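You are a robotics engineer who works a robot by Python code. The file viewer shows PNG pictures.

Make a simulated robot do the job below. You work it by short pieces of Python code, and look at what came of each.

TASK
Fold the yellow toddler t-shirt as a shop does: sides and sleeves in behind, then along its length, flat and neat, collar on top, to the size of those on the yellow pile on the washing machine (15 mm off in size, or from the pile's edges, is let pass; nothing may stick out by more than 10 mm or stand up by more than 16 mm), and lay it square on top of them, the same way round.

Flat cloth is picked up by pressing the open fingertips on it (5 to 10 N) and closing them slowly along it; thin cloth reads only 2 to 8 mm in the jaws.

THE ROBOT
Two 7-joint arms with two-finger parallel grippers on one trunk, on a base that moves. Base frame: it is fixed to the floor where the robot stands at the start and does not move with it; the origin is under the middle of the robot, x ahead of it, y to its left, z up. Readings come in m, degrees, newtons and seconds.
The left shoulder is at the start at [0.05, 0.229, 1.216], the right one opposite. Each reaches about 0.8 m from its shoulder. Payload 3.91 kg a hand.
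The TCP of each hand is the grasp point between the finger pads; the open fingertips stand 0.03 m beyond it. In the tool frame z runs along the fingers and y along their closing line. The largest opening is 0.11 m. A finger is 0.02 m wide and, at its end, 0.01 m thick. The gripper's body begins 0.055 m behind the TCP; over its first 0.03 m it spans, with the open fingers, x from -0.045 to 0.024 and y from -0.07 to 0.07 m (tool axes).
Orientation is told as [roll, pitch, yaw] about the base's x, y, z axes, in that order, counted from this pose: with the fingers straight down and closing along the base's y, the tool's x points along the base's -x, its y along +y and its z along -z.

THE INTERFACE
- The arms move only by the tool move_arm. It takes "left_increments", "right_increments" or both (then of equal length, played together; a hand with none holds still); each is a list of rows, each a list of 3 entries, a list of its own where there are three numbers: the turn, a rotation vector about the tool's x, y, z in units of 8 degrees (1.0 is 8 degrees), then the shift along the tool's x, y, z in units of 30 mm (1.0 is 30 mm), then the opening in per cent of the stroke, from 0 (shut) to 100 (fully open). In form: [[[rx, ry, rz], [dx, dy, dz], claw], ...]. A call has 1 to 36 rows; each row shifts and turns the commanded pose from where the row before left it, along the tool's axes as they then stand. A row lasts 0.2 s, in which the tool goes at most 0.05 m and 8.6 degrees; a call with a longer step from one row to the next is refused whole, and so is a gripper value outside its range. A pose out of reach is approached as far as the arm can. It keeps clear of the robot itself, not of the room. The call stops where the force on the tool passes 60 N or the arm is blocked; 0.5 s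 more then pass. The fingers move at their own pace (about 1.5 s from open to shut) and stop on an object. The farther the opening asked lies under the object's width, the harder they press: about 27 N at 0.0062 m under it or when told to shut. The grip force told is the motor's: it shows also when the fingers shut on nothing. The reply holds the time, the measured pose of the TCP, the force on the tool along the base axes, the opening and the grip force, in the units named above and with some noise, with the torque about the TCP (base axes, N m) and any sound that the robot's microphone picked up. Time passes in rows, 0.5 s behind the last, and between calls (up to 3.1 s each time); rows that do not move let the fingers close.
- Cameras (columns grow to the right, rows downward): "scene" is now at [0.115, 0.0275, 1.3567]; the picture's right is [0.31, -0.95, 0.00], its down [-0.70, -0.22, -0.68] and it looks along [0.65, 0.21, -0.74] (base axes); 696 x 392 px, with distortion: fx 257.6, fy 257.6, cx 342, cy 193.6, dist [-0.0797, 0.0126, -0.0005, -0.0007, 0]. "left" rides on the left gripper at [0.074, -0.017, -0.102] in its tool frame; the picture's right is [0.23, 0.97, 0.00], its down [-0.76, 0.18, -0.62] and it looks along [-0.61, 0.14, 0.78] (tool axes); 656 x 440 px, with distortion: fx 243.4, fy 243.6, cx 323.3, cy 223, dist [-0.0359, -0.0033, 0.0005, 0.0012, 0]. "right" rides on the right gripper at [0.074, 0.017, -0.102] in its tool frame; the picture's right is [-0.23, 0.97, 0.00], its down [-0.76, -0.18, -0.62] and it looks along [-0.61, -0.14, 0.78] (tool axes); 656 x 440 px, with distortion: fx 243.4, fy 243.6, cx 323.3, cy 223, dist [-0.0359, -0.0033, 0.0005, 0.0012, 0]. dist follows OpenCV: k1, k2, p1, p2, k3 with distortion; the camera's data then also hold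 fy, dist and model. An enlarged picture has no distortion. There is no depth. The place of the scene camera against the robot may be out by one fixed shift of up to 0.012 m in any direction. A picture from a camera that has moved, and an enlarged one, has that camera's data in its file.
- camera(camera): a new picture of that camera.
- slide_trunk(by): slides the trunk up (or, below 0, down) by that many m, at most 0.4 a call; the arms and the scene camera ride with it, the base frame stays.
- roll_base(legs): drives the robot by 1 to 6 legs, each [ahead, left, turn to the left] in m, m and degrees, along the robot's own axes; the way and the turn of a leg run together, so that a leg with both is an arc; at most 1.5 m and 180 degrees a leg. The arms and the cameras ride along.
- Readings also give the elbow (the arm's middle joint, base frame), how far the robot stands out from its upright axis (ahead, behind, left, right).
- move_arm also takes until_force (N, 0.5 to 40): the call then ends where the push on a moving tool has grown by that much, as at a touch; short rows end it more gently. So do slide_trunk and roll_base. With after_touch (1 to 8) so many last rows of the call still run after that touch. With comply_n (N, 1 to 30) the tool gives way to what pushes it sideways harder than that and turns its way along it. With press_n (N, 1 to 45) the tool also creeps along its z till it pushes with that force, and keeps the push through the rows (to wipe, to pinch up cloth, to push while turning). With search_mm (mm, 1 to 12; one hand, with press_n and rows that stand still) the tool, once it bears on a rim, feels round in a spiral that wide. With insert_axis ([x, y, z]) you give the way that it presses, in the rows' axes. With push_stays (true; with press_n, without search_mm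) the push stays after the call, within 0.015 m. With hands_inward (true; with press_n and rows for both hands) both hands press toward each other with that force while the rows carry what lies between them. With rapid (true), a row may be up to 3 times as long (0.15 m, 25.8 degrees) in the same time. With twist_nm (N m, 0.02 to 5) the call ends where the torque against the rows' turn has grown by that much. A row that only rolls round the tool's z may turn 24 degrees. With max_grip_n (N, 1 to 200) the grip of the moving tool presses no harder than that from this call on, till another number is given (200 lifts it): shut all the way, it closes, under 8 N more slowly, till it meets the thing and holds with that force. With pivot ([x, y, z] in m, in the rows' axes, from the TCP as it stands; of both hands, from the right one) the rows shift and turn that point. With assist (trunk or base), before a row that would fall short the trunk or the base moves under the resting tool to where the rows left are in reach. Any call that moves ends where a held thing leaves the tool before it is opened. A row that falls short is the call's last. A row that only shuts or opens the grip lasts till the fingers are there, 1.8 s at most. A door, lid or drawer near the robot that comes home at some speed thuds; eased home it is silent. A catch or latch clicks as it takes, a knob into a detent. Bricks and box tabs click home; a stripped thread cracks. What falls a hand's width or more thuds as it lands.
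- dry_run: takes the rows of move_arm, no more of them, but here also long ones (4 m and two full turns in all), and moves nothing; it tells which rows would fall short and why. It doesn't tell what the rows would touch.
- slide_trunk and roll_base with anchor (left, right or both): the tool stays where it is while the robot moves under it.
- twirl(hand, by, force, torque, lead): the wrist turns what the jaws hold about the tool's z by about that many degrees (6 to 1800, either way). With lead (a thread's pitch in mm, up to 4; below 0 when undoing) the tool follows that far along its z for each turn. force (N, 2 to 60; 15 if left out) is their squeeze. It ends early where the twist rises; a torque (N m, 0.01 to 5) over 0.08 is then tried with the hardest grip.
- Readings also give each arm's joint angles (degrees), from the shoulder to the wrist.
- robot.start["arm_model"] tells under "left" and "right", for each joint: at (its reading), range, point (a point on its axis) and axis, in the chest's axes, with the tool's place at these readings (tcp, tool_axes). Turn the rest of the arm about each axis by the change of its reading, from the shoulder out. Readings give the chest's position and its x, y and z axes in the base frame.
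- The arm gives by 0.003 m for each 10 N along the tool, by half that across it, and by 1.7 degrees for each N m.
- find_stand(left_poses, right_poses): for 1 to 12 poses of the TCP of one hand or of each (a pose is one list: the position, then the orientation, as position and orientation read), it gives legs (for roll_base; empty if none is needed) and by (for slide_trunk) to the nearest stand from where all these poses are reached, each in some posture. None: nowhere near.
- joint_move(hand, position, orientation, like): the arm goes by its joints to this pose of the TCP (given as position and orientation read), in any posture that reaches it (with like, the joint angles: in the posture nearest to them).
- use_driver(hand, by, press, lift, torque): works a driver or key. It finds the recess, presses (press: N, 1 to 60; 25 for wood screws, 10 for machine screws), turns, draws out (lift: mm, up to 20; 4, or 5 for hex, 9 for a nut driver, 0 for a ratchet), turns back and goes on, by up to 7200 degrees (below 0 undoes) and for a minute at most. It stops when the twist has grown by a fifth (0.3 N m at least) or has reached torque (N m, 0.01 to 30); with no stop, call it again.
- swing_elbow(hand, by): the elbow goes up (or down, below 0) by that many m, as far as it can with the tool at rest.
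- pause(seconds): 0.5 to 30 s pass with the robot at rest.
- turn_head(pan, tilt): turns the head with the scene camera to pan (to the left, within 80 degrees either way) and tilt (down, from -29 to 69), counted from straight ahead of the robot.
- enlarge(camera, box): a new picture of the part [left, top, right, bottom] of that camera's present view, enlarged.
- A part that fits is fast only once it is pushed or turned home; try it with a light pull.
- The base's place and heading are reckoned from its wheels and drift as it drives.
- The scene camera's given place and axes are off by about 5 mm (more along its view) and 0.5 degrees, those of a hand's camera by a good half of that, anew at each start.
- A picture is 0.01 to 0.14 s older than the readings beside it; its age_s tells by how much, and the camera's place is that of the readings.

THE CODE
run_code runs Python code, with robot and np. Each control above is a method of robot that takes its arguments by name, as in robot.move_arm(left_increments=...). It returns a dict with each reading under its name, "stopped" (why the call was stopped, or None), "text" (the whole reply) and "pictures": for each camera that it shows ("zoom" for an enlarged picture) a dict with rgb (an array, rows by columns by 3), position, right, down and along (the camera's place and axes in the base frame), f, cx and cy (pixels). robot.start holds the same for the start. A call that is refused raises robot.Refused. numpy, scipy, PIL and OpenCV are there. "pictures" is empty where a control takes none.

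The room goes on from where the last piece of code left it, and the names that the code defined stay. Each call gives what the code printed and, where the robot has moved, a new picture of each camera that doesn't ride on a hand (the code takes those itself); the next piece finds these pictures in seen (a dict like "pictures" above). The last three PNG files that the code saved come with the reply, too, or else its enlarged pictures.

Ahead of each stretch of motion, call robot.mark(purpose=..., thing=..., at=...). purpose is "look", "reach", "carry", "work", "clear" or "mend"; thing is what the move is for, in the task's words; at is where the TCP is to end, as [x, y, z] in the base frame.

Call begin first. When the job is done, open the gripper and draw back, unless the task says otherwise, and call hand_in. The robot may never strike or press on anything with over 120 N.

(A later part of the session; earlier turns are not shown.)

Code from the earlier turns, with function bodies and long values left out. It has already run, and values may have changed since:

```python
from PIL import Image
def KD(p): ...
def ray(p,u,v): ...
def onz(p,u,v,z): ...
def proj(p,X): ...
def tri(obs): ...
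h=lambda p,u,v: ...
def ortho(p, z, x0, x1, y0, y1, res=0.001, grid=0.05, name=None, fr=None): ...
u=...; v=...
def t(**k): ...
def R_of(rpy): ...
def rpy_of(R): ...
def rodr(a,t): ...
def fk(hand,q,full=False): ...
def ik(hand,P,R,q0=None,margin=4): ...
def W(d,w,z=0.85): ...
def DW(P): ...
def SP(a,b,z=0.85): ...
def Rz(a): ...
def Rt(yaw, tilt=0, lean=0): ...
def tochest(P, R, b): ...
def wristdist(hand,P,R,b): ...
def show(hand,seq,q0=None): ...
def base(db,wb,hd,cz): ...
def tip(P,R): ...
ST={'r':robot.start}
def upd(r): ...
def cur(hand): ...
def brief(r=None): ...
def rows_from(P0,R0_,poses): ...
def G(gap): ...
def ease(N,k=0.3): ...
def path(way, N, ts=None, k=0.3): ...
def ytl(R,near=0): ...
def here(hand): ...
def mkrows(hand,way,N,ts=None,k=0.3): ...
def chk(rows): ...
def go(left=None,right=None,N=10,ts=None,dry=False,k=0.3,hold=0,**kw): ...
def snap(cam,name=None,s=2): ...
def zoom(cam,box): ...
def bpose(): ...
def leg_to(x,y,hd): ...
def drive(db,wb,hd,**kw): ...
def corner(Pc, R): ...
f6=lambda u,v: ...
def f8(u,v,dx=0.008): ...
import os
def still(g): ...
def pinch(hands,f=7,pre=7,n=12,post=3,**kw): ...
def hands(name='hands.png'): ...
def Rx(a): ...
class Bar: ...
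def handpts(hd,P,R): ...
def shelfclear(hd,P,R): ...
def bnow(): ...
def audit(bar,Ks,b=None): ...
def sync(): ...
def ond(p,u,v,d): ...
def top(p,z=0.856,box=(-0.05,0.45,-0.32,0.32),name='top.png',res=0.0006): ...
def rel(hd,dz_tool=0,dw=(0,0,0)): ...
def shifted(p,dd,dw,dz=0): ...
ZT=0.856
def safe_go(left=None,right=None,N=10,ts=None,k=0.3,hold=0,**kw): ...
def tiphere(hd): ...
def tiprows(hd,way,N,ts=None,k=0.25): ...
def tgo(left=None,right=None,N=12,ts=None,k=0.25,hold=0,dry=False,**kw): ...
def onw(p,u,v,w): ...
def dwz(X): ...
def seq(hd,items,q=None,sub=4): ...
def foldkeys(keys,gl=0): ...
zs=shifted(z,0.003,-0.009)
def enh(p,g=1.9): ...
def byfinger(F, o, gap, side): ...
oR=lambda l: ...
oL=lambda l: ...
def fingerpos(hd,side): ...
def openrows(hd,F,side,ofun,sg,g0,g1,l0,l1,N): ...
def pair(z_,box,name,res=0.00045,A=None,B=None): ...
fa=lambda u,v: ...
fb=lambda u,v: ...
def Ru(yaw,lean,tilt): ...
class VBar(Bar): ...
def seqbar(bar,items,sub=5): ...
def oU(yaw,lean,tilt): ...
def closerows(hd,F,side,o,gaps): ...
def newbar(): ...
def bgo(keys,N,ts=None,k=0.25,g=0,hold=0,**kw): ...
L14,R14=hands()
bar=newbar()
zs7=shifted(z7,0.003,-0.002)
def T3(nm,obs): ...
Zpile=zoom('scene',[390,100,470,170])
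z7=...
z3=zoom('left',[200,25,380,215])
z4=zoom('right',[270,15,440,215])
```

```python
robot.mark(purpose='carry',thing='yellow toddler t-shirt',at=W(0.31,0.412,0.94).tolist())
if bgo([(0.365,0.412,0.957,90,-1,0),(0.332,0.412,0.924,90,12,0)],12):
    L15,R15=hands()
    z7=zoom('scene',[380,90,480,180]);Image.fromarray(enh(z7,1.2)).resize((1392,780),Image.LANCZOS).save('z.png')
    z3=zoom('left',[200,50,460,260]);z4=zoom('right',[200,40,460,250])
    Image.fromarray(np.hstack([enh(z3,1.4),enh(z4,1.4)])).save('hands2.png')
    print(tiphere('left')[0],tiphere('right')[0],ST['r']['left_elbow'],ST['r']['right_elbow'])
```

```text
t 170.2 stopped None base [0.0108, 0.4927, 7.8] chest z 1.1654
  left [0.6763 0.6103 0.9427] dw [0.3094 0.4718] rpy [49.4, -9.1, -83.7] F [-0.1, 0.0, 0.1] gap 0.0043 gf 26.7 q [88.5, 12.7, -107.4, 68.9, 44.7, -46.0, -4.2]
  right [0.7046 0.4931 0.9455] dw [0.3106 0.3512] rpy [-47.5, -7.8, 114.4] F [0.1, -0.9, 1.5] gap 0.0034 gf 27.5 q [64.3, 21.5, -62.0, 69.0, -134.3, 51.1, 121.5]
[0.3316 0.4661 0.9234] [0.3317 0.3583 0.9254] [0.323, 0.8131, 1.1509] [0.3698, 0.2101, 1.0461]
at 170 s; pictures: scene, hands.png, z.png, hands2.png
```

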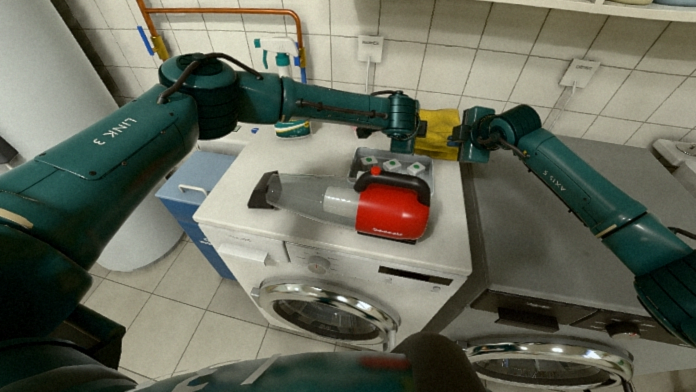

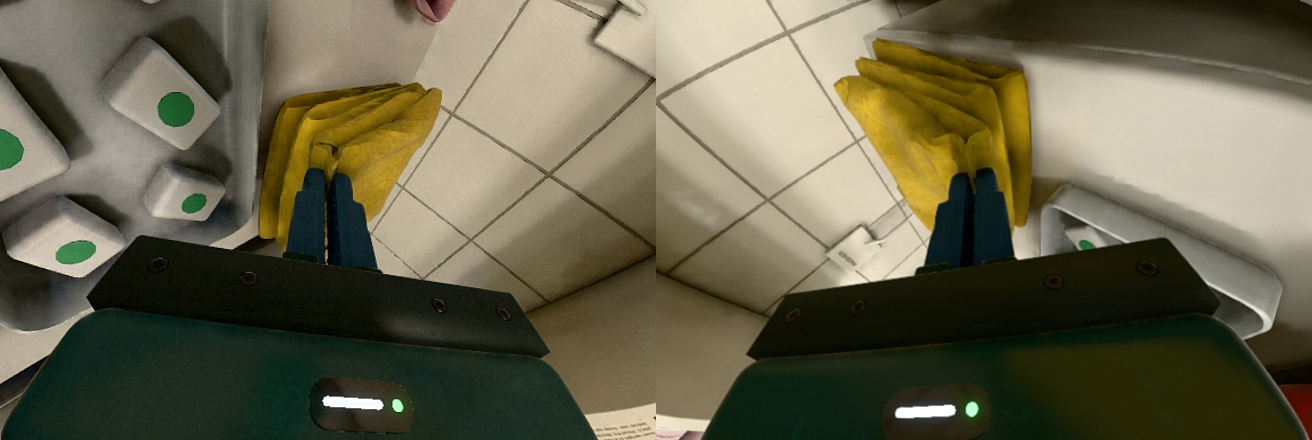

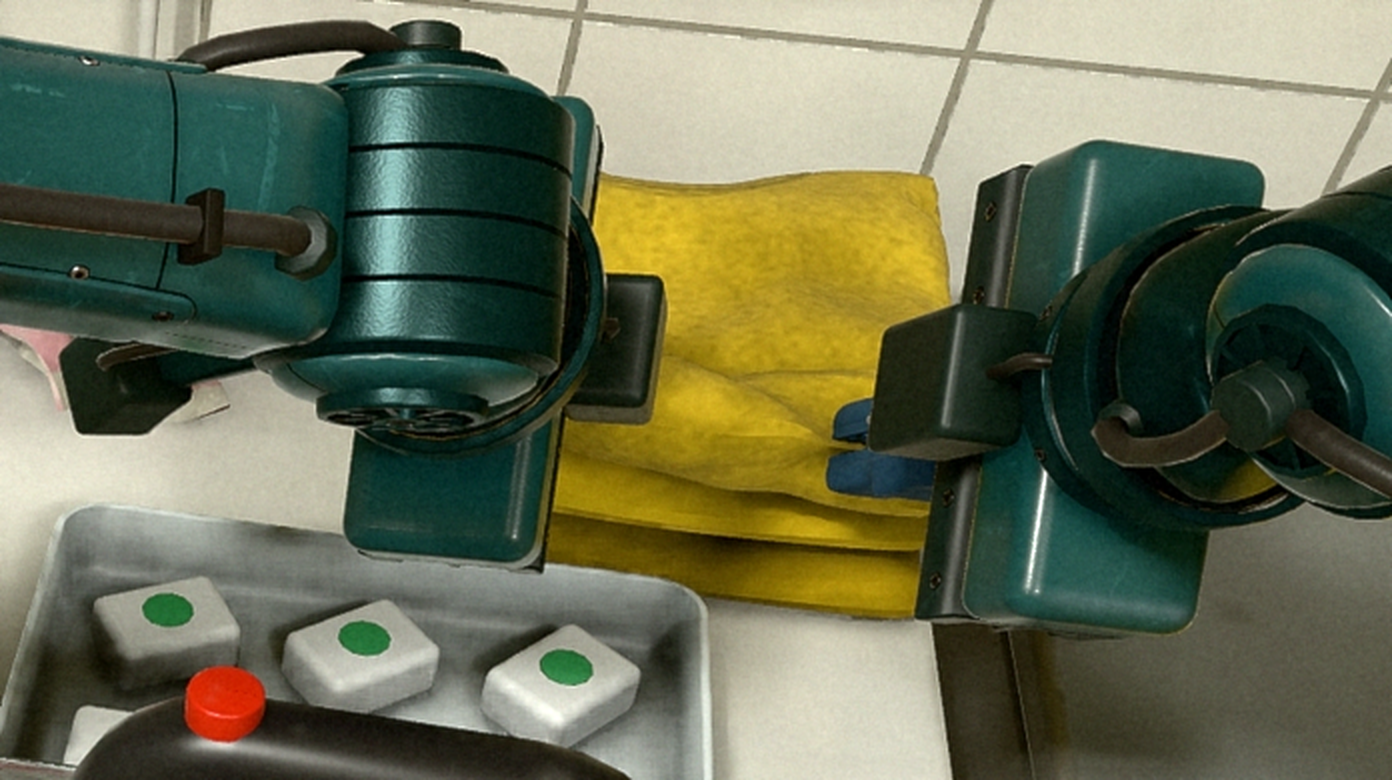

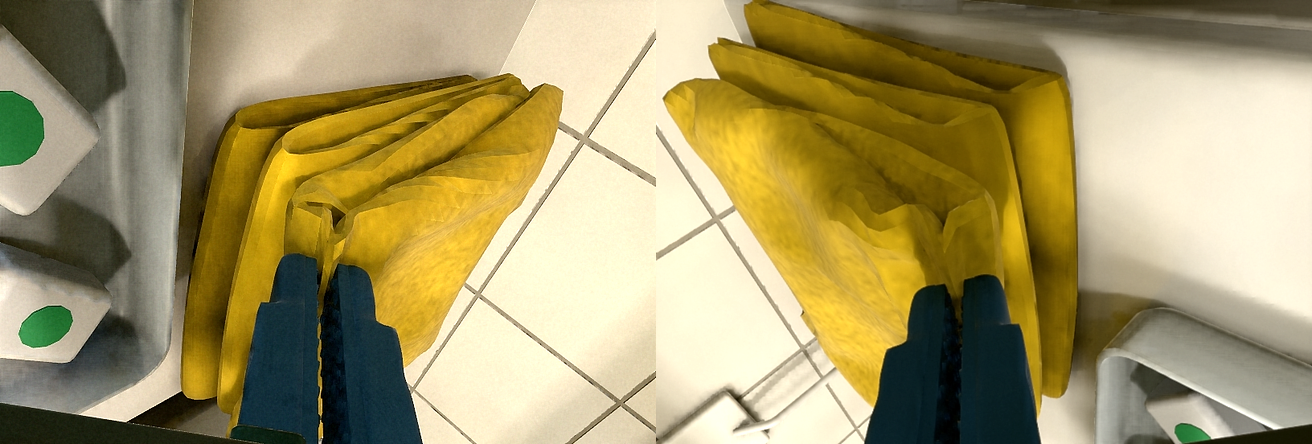

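```python
hands()
s=snap('scene')
print(bar.k, tiphere('left'), tiphere('right'))
```

```text
[ 0.332  0.412  0.924 90.    12.     0.   ] (array([0.3316, 0.4661, 0.9234]), array([-83.7,   9.1,  49.4]), 0) (array([0.3317, 0.3583, 0.9254]), array([-245.6,    7.8,  -47.5]), 0)
at 170 s; pictures: hands.png
```

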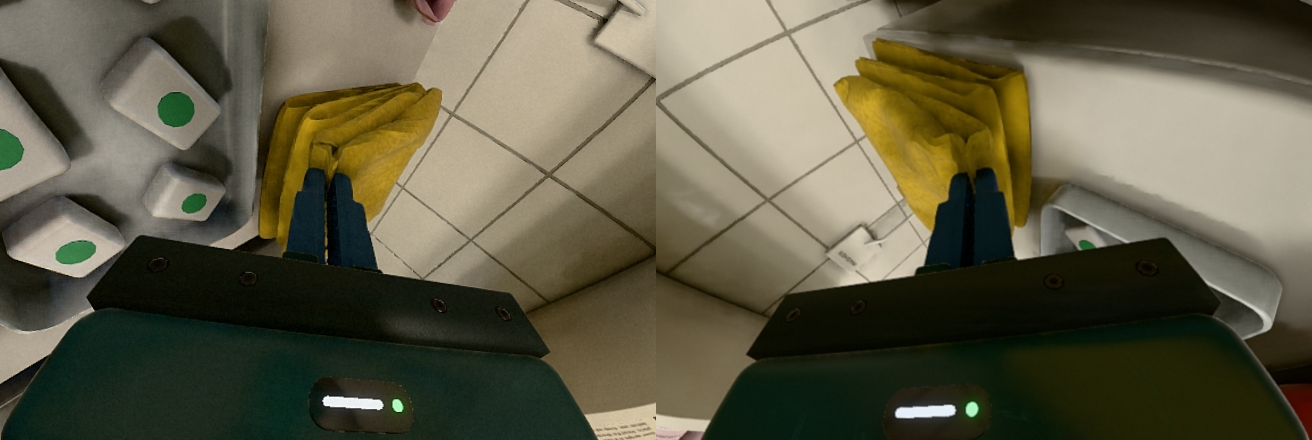

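```python
zl=zoom('left',[230,50,470,270]); zr=zoom('right',[160,20,400,240])
print(zl['rgb'].shape)
def rot(p,k): return np.rot90(enh(p,0.7)['rgb'] if isinstance(enh(p,0.7),dict) else enh(p,0.7),k)
a=rot(zl,1);b=rot(zr,-1)
Image.fromarray(np.hstack([a,b])).save('zz.png')
s=snap('scene');u,v=proj(s,W(0.43,0.412,0.9))[:2];print(u,v)
zs=zoom('scene',[u-70,v-50,u+70,v+50]);Image.fromarray(zs['rgb']).save('zs.png')
```

```text
(444, 656, 3)
Traceback (most recent call last):
  File "code79", line 6, in <module>
    s=snap('scene');u,v=proj(s,W(0.43,0.412,0.9))[:2];print(u,v)
                    ^^^
ValueError: not enough values to unpack (expected 2, got 1)
at 170 s; pictures: zz.png
```

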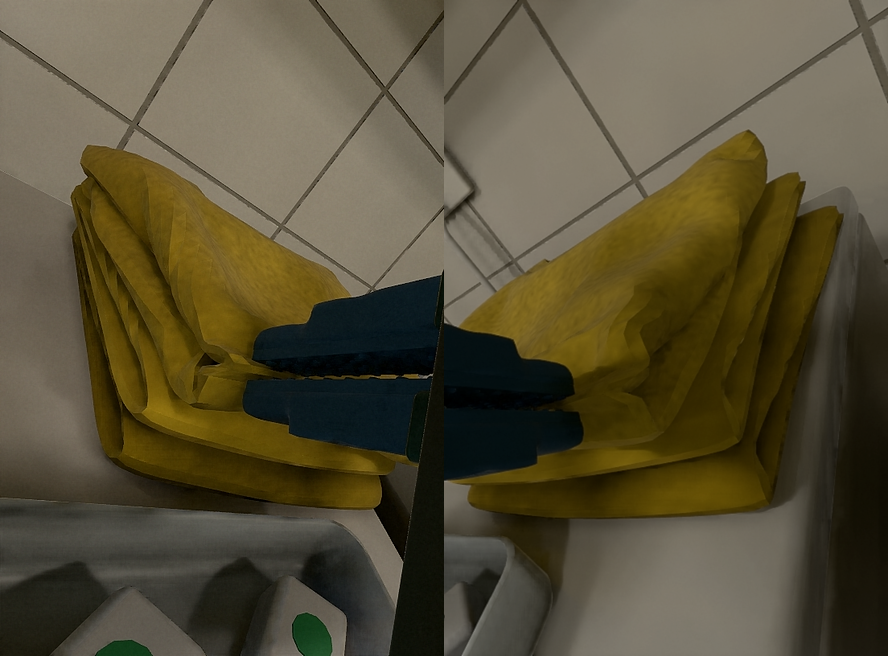

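```python
s=snap('scene');u,v=proj(s,W(0.43,0.412,0.9))[0];print(u,v)
zs=zoom('scene',[u-60,v-40,u+60,v+40]);Image.fromarray(zs['rgb']).resize((1392,int(zs['rgb'].shape[0]*2)),Image.LANCZOS).save('zs.png')
print(zs['rgb'].shape, dwz(zs['position']))
```

```text
430.49720441011254 125.66310971598722
(390, 696, 3) [-0.2519  0.5206  0.4501]
at 170 s; pictures: zs.png
```

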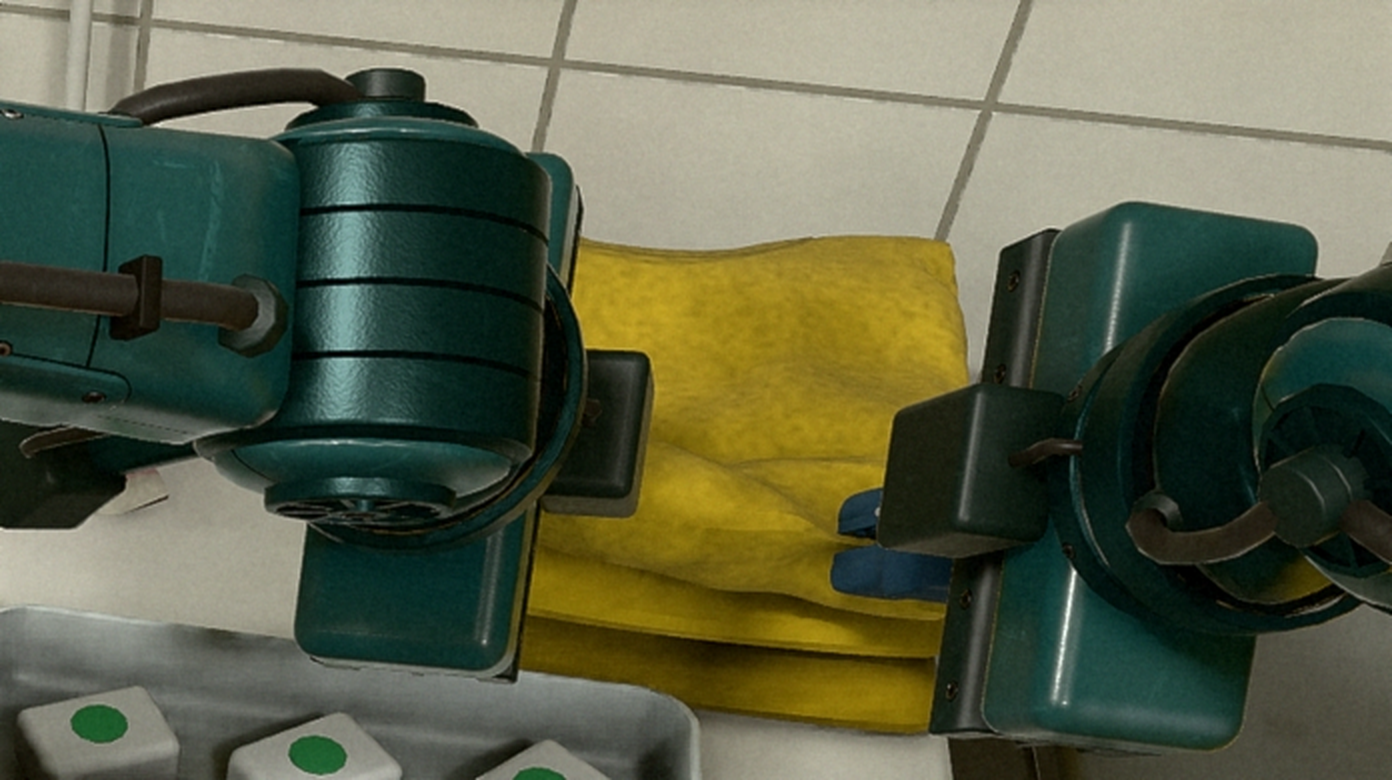

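```python
zl=zoom('left',[320,60,470,160]); zr=zoom('right',[160,30,310,130])
for z,n in((zl,'zl.png'),(zr,'zr.png')):
    Image.fromarray(enh(z,1.7)).resize((1312,z['rgb'].shape[0]*2),Image.LANCZOS).save(n)
print(dwz(zl['position']),dwz(zr['position']))
```

```text
[0.2301 0.5628 0.1277] [0.241  0.2549 0.1359]
at 170 s; pictures: zl.png, zr.png
```

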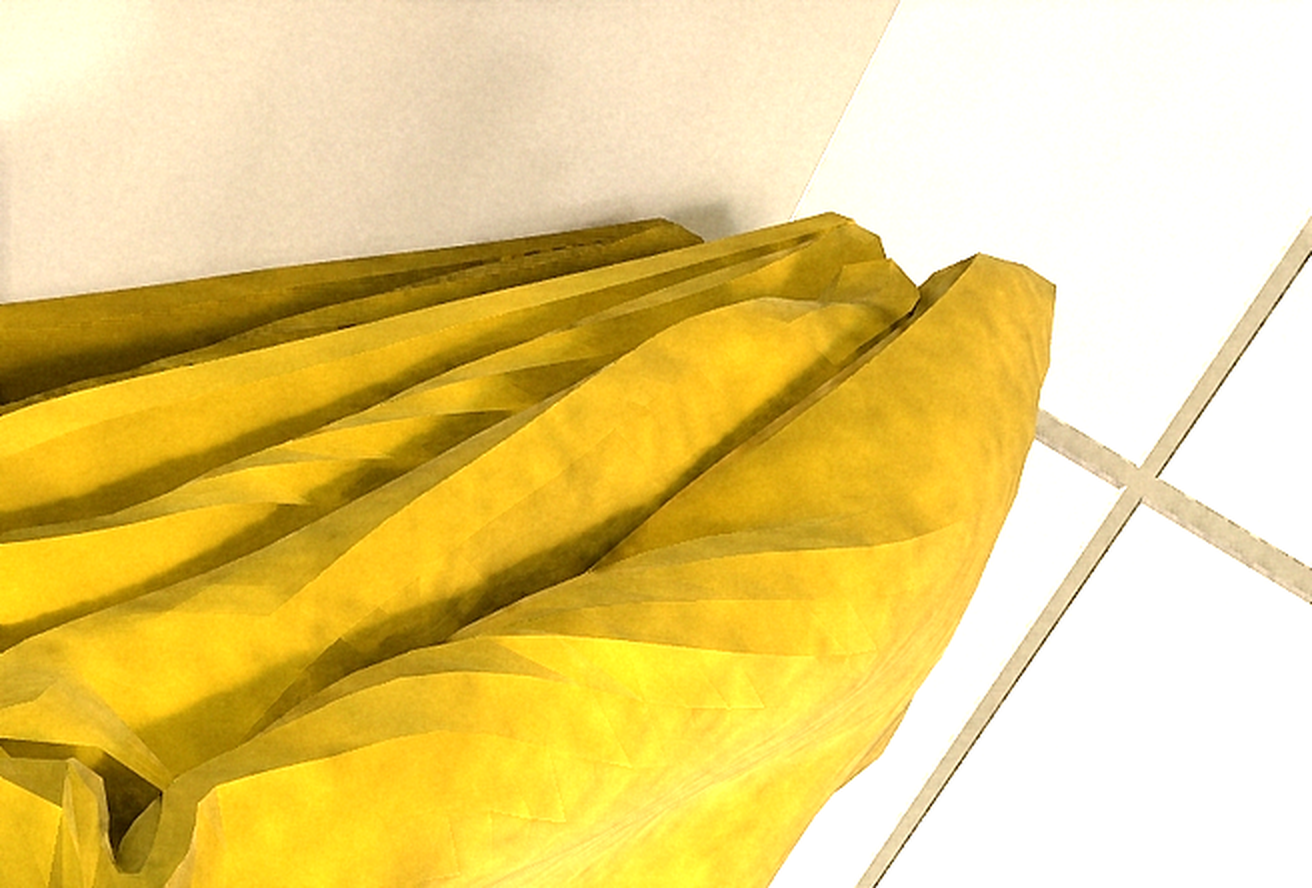

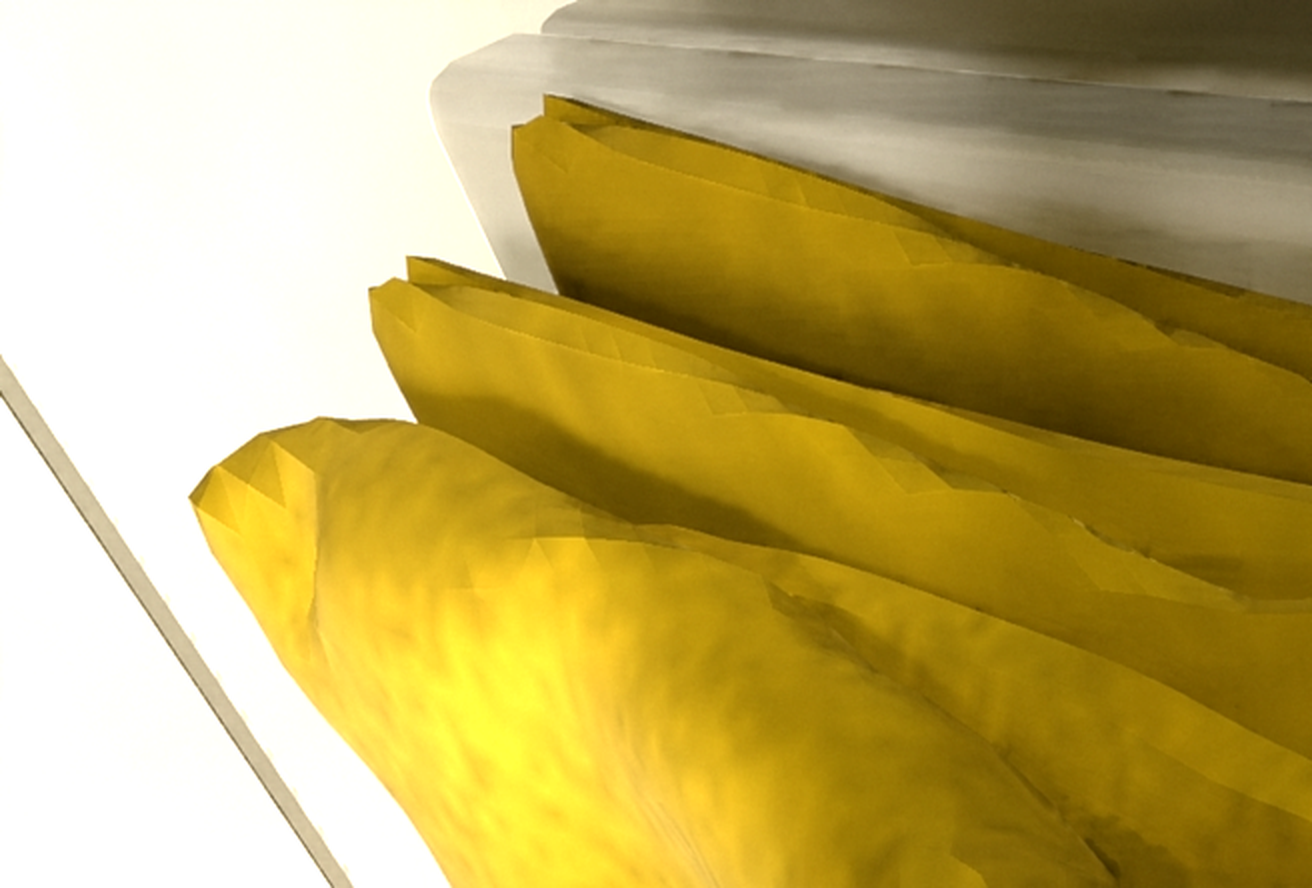

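```python
zs2=shifted(zs,0.003,-0.002)
X,e=tri([(zr,190/2,497/2),(zs2,948/2,243/2)]);print('far right',DW(X),X[2],e)
for nm,p,u,v,w in (('pkR',zr,190,497,0.33),('pkR2',zr,320,418,0.33),('pile2R',zr,370,290,0.33),('pile1R',zr,512,127,0.33),('pkL',zl,1055,287,0.485),('pkL2',zl,978,254,0.485),('hemL',zl,918,297,0.485),('pile2L',zl,835,212,0.495),('pile1L',zl,660,218,0.495)):
    print(nm,onw(p,u/2,v/2,w))
```

```text
far right [0.5173 0.3273] 0.9218088881773766 [0.0047, 0.0047]
pkR [0.5378 0.33   0.0652]
pkR2 [0.5423 0.33   0.0448]
pile2R [0.5842 0.33   0.0165]
pile1R [ 0.6335  0.33   -0.0354]
pkL [0.5771 0.485  0.0349]
pkL2 [0.5719 0.485  0.0241]
hemL [0.5391 0.485  0.0298]
pile2L [0.5121 0.495  0.0238]
pile1L [0.4753 0.495  0.0191]
at 170 s; pictures: none, as the robot has not moved
```

```python
u,v=proj(s,W(0.52,0.40,0.92))[0]
z2=zoom('scene',[u-24,v-12,u+24,v+15]);Image.fromarray(enh(z2,1.15)).resize((1392,z2['rgb'].shape[0]*2),Image.LANCZOS).save('zs.png')
import glob;print(sorted(glob.glob('*.png'),key=os.path.getmtime)[-40:])
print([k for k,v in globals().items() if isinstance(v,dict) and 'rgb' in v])
```

```text
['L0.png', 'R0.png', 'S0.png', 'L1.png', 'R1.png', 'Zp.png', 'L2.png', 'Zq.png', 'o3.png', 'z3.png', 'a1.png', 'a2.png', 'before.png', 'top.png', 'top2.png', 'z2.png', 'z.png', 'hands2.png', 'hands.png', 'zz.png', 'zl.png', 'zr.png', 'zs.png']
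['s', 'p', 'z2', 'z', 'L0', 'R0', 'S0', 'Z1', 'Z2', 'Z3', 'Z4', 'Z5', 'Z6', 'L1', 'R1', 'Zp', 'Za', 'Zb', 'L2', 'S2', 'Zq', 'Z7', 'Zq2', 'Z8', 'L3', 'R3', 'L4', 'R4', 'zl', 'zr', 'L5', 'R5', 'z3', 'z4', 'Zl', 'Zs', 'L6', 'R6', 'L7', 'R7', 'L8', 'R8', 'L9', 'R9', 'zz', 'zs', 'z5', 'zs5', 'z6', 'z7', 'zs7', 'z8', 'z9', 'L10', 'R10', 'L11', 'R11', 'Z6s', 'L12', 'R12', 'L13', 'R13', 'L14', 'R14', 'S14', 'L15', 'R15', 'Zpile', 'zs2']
at 170 s; pictures: zs.png
```

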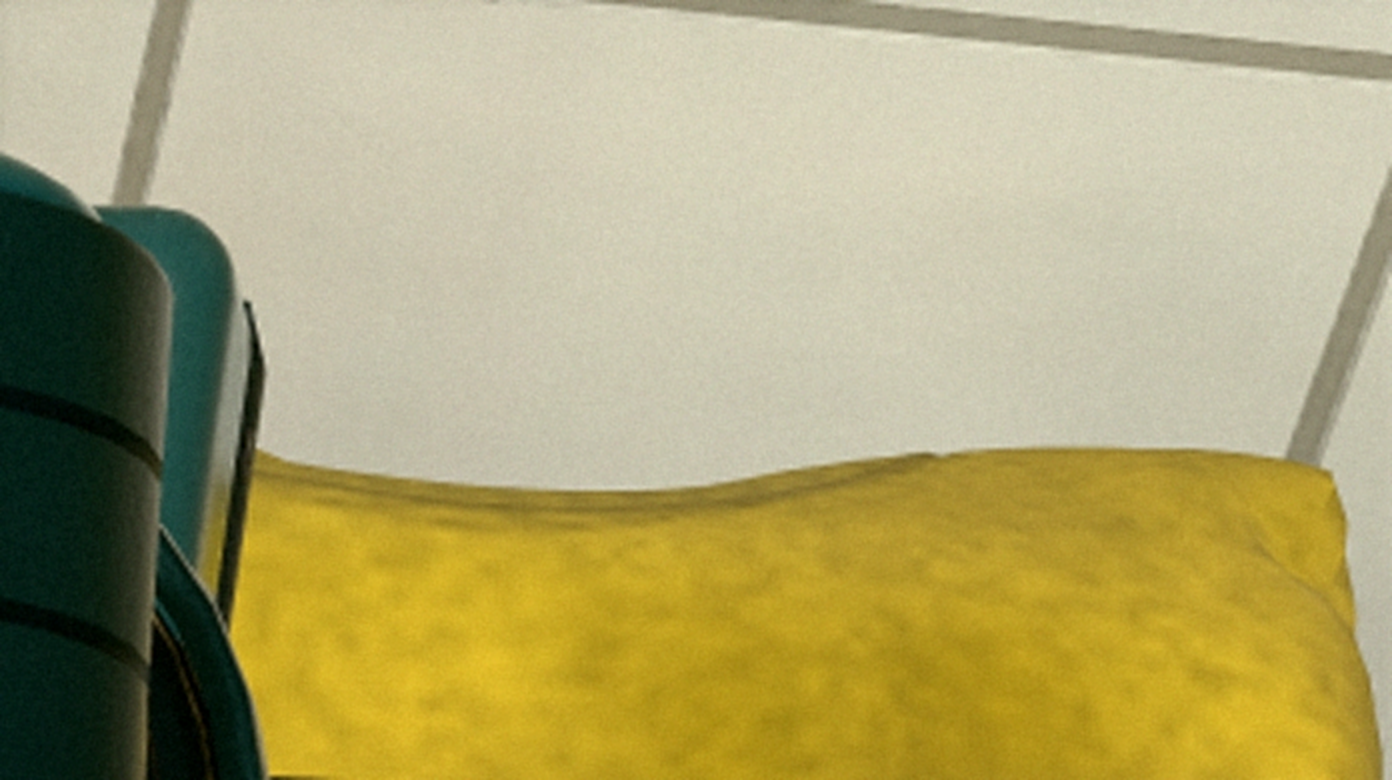

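```python
Image.fromarray(Zpile['rgb']).resize((1392,Zpile['rgb'].shape[0]*2),Image.LANCZOS).save('zp.png')
print(dwz(Zpile['position']))
Image.fromarray(np.vstack([np.hstack([enh(L14,1.3),enh(R14,1.3)]),np.hstack([enh(L15,1.3),enh(R15,1.3)])])).save('old.png')
```

```text
[-0.2519  0.5206  0.4497]
at 170 s; pictures: zp.png, old.png
```

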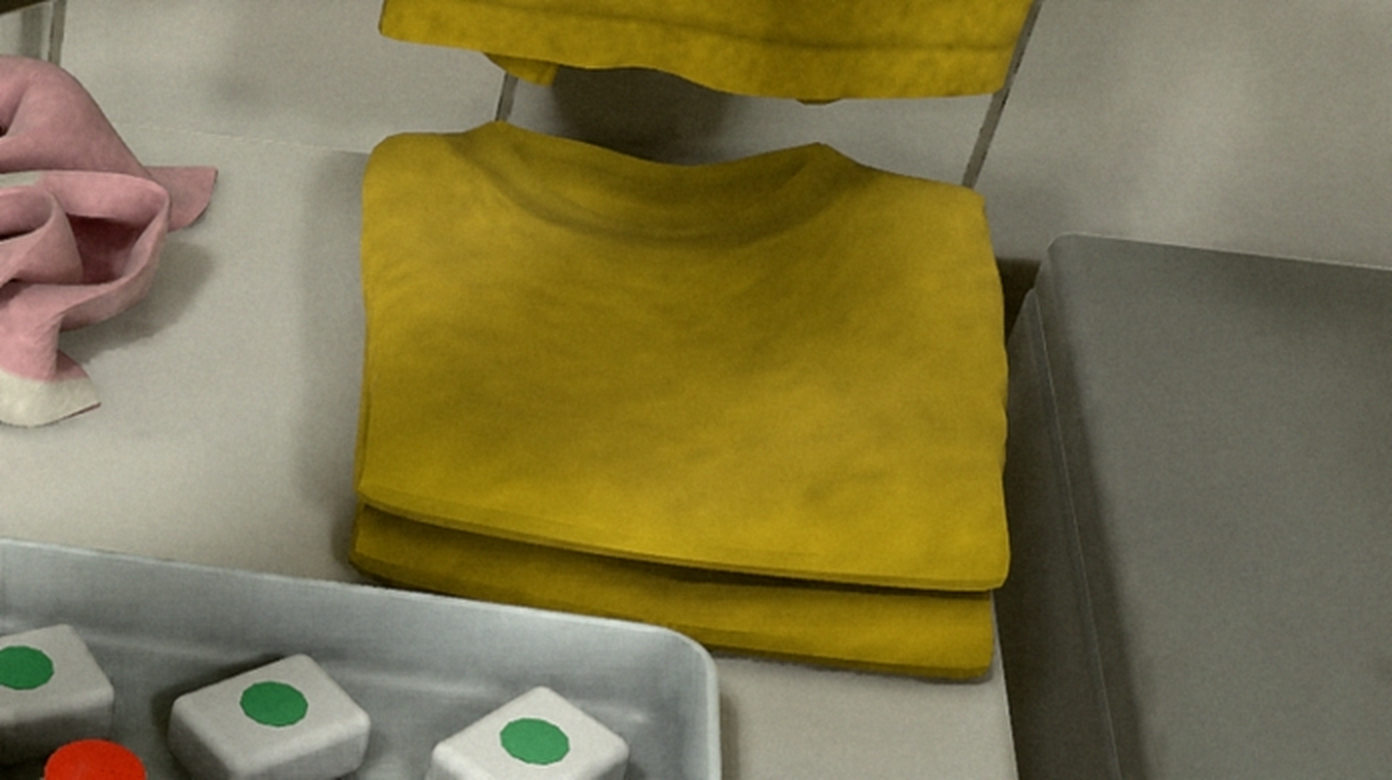

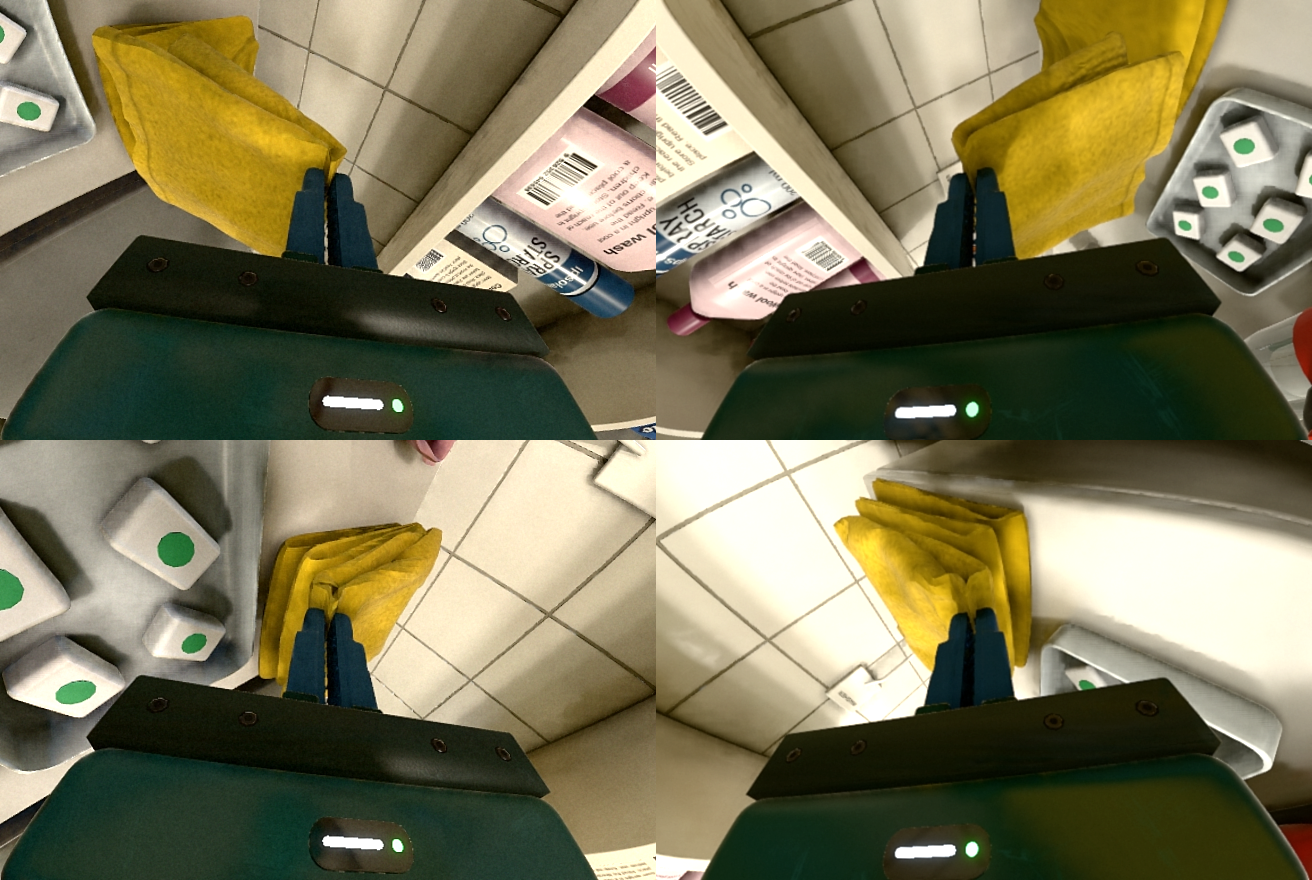

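```python
z2s=shifted(z2,0.003,-0.002)
T3('collar tip R?',[h(z2s,940,457),h(zl,880,757)])
zr2=zoom('right',[200,110,310,220]);zl2=zoom('left',[340,110,450,220])
Image.fromarray(np.hstack([enh(zl2,1.5),enh(zr2,1.5)])).save('zz.png');print(zr2['rgb'].shape)
# scene silhouette rays
for nm,u,v in(('mid',600,490),('tipR',940,457),('corner',1330,470),('band',560,525),('L',255,450)):
    print(nm,[ (d, (DW(X:=ond(z2s,u/2,v/2,d))[1]).round(3), X[2].round(3)) for d in (0.47,0.49,0.51,0.53,0.55)])
Zs_=shifted(Zpile,0.003,-0.002)
for nm,u,v in(('ptipL',500,122),('ptipR',822,143),('pshR',985,195),('pshL',375,145),('pnearR',1005,580),('pnearL',360,490),('pneck',660,240),('pback',690,165)):
    print(nm,[ (z, DW(onz(Zs_,u/2,v/2,z)).round(3)) for z in (0.88,0.885,0.89,0.895)])
```

```text
collar tip R? [0.6305 0.3696] 0.8775 [0.0279, 0.0279]
(444, 656, 3)
mid [(0.47, np.float64(0.411), np.float64(0.93)), (0.49, np.float64(0.408), np.float64(0.92)), (0.51, np.float64(0.405), np.float64(0.909)), (0.53, np.float64(0.402), np.float64(0.899)), (0.55, np.float64(0.399), np.float64(0.889))]
tipR [(0.47, np.float64(0.378), np.float64(0.938)), (0.49, np.float64(0.375), np.float64(0.928)), (0.51, np.float64(0.371), np.float64(0.918)), (0.53, np.float64(0.367), np.float64(0.907)), (0.55, np.float64(0.363), np.float64(0.897))]
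corner [(0.47, np.float64(0.34), np.float64(0.941)), (0.49, np.float64(0.335), np.float64(0.931)), (0.51, np.float64(0.33), np.float64(0.921)), (0.53, np.float64(0.325), np.float64(0.911)), (0.55, np.float64(0.32), np.float64(0.901))]
band [(0.47, np.float64(0.414), np.float64(0.926)), (0.49, np.float64(0.411), np.float64(0.915)), (0.51, np.float64(0.408), np.float64(0.905)), (0.53, np.float64(0.405), np.float64(0.894)), (0.55, np.float64(0.403), np.float64(0.884))]
L [(0.47, np.float64(0.447), np.float64(0.931)), (0.49, np.float64(0.445), np.float64(0.92)), (0.51, np.float64(0.443), np.float64(0.91)), (0.53, np.float64(0.441), np.float64(0.899)), (0.55, np.float64(0.439), np.float64(0.889))]
ptipL [(0.88, array([0.549, 0.461])), (0.885, array([0.54 , 0.461])), (0.89, array([0.531, 0.462])), (0.895, array([0.521, 0.463]))]
ptipR [(0.88, array([0.558, 0.366])), (0.885, array([0.549, 0.368])), (0.89, array([0.539, 0.37 ])), (0.895, array([0.53 , 0.372]))]
pshR [(0.88, array([0.538, 0.321])), (0.885, array([0.529, 0.324])), (0.89, array([0.52 , 0.326])), (0.895, array([0.51 , 0.328]))]
pshL [(0.88, array([0.528, 0.496])), (0.885, array([0.518, 0.497])), (0.89, array([0.509, 0.497])), (0.895, array([0.5  , 0.497]))]
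pnearR [(0.88, array([0.352, 0.331])), (0.885, array([0.345, 0.333])), (0.89, array([0.338, 0.335])), (0.895, array([0.33 , 0.338]))]
pnearL [(0.88, array([0.354, 0.489])), (0.885, array([0.347, 0.489])), (0.89, array([0.34, 0.49])), (0.895, array([0.333, 0.49 ]))]
pneck [(0.88, array([0.492, 0.414])), (0.885, array([0.484, 0.415])), (0.89, array([0.475, 0.416])), (0.895, array([0.466, 0.417]))]
pback [(0.88, array([0.536, 0.405])), (0.885, array([0.527, 0.406])), (0.89, array([0.518, 0.408])), (0.895, array([0.509, 0.409]))]
at 170 s; pictures: zz.png
```

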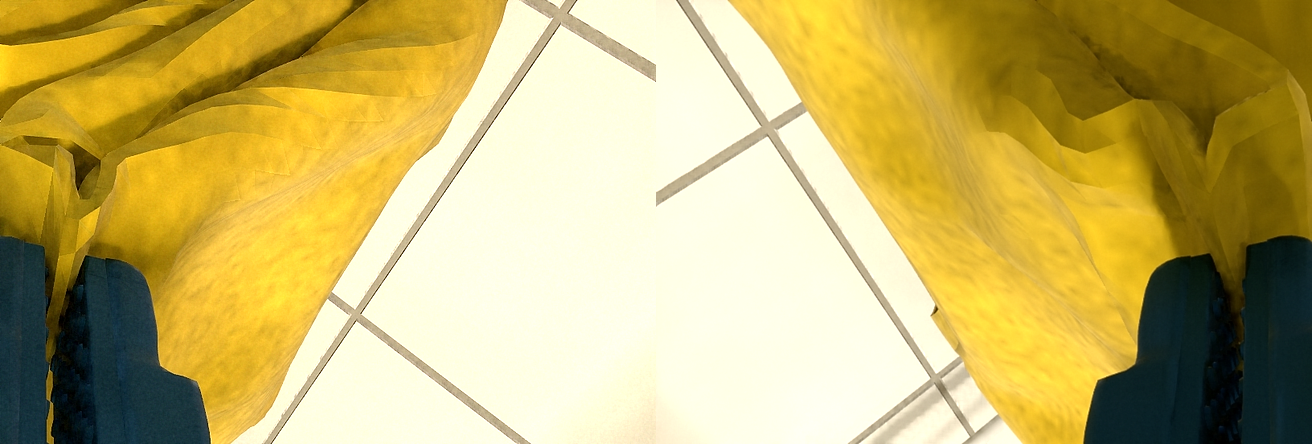

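```python
for nm,u,v in(('bellyL',530,557),('bellyM',700,590),('bellyR',930,615),('pileL',530,615),('pileR',933,655),('crease',740,463),('fingerU',842,515),('fingerL',835,575)):
    print(nm,[ (z, DW(onz(zs2,u/2,v/2,z)).round(3)) for z in (0.88,0.89,0.90,0.91,0.92,0.93)])
u,v=proj(s,W(0.34,0.39,0.91))[0]
z3=zoom('scene',[u-30,v-18,u+30,v+16]);Image.fromarray(enh(z3,1.2)).resize((1392,z3['rgb'].shape[0]*2),Image.LANCZOS).save('zs.png')
zl3=zoom('left',[250,120,400,260]);zr3=zoom('right',[240,120,390,260])
Image.fromarray(np.hstack([np.rot90(enh(zl3,1.5),1),np.rot90(enh(zr3,1.5),-1)])).resize((1332,984),Image.LANCZOS).save('zz.png')
```

```text
bellyL [(0.88, array([0.37 , 0.449])), (0.89, array([0.355, 0.451])), (0.9, array([0.341, 0.452])), (0.91, array([0.326, 0.454])), (0.92, array([0.312, 0.456])), (0.93, array([0.297, 0.457]))]
bellyM [(0.88, array([0.364, 0.4  ])), (0.89, array([0.35 , 0.402])), (0.9, array([0.335, 0.405])), (0.91, array([0.321, 0.408])), (0.92, array([0.307, 0.411])), (0.93, array([0.292, 0.414]))]
bellyR [(0.88, array([0.367, 0.334])), (0.89, array([0.352, 0.339])), (0.9, array([0.338, 0.343])), (0.91, array([0.323, 0.347])), (0.92, array([0.309, 0.352])), (0.93, array([0.294, 0.356]))]
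pileL [(0.88, array([0.341, 0.448])), (0.89, array([0.327, 0.45 ])), (0.9, array([0.313, 0.452])), (0.91, array([0.299, 0.453])), (0.92, array([0.286, 0.455])), (0.93, array([0.272, 0.456]))]
pileR [(0.88, array([0.347, 0.335])), (0.89, array([0.333, 0.339])), (0.9, array([0.319, 0.344])), (0.91, array([0.305, 0.348])), (0.92, array([0.291, 0.352])), (0.93, array([0.277, 0.357]))]
crease [(0.88, array([0.434, 0.386])), (0.89, array([0.418, 0.389])), (0.9, array([0.402, 0.393])), (0.91, array([0.386, 0.396])), (0.92, array([0.37 , 0.399])), (0.93, array([0.354, 0.402]))]
fingerU [(0.88, array([0.413, 0.357])), (0.89, array([0.397, 0.36 ])), (0.9, array([0.381, 0.364])), (0.91, array([0.366, 0.368])), (0.92, array([0.35 , 0.372])), (0.93, array([0.335, 0.376]))]
fingerL [(0.88, array([0.381, 0.36 ])), (0.89, array([0.366, 0.364])), (0.9, array([0.351, 0.368])), (0.91, array([0.336, 0.372])), (0.92, array([0.321, 0.375])), (0.93, array([0.307, 0.379]))]
at 170 s; pictures: zs.png, zz.png
```

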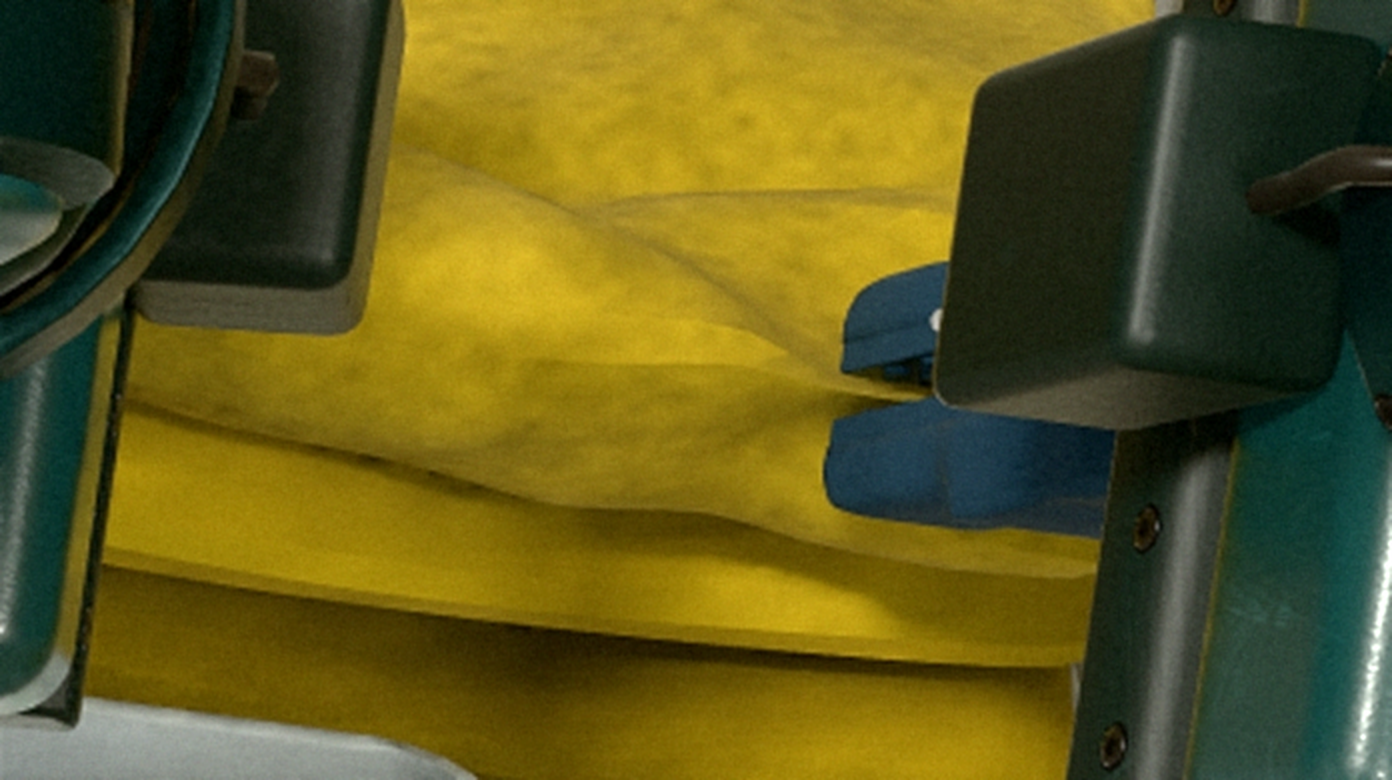

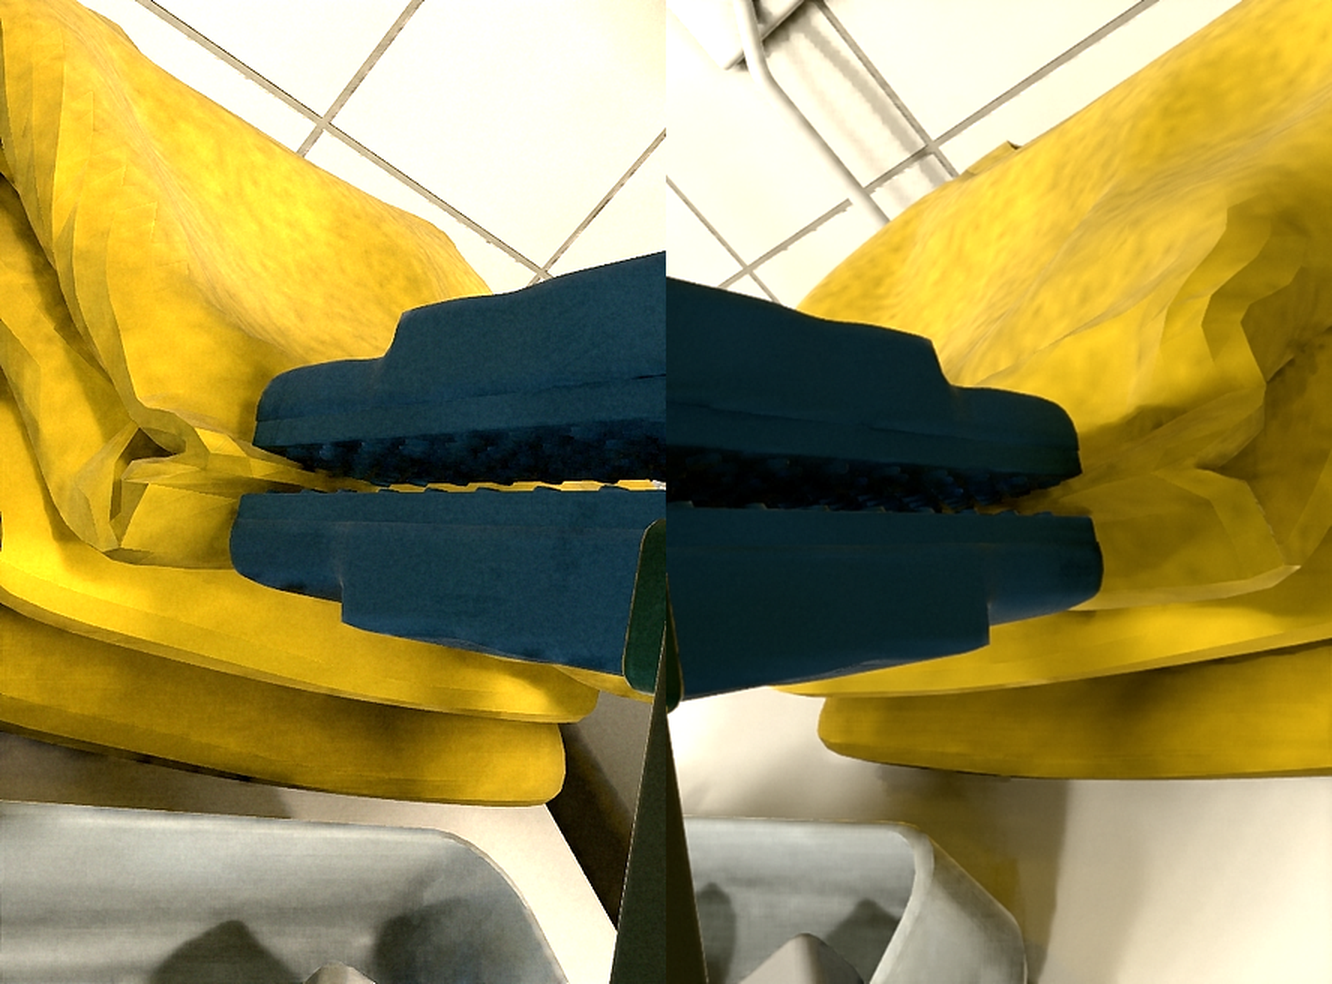

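```python
TH='yellow toddler t-shirt'
robot.mark(purpose='carry',thing=TH,at=list(W(0.325,0.412,0.936)))
r=bgo([(0.346,0.412,0.916,90,12,0)],4,g=0)
hands()
s=snap('scene');u,v=proj(s,W(0.43,0.412,0.9))[0]
zs=zoom('scene',[u-60,v-40,u+60,v+40]);Image.fromarray(zs['rgb']).resize((1392,int(zs['rgb'].shape[0]*2)),Image.LANCZOS).save('zs.png')
```

```text
t 171.7 stopped None base [0.0108, 0.4927, 7.8] chest z 1.1654
  left [0.6901 0.6137 0.9345] dw [0.3236 0.472 ] rpy [49.5, -9.1, -83.7] F [-0.5, -0.2, 1.1] gap 0.0043 gf 26.8 q [87.0, 10.9, -107.3, 63.5, 46.0, -43.4, -6.9]
  right [0.7185 0.4951 0.9374] dw [0.3246 0.3501] rpy [-48.1, -7.4, 114.4] F [-0.4, -1.2, 1.8] gap 0.0034 gf 27.2 q [64.8, 19.2, -62.1, 63.5, -133.8, 48.3, 118.8]
at 172 s; pictures: scene, hands.png, zs.png
```

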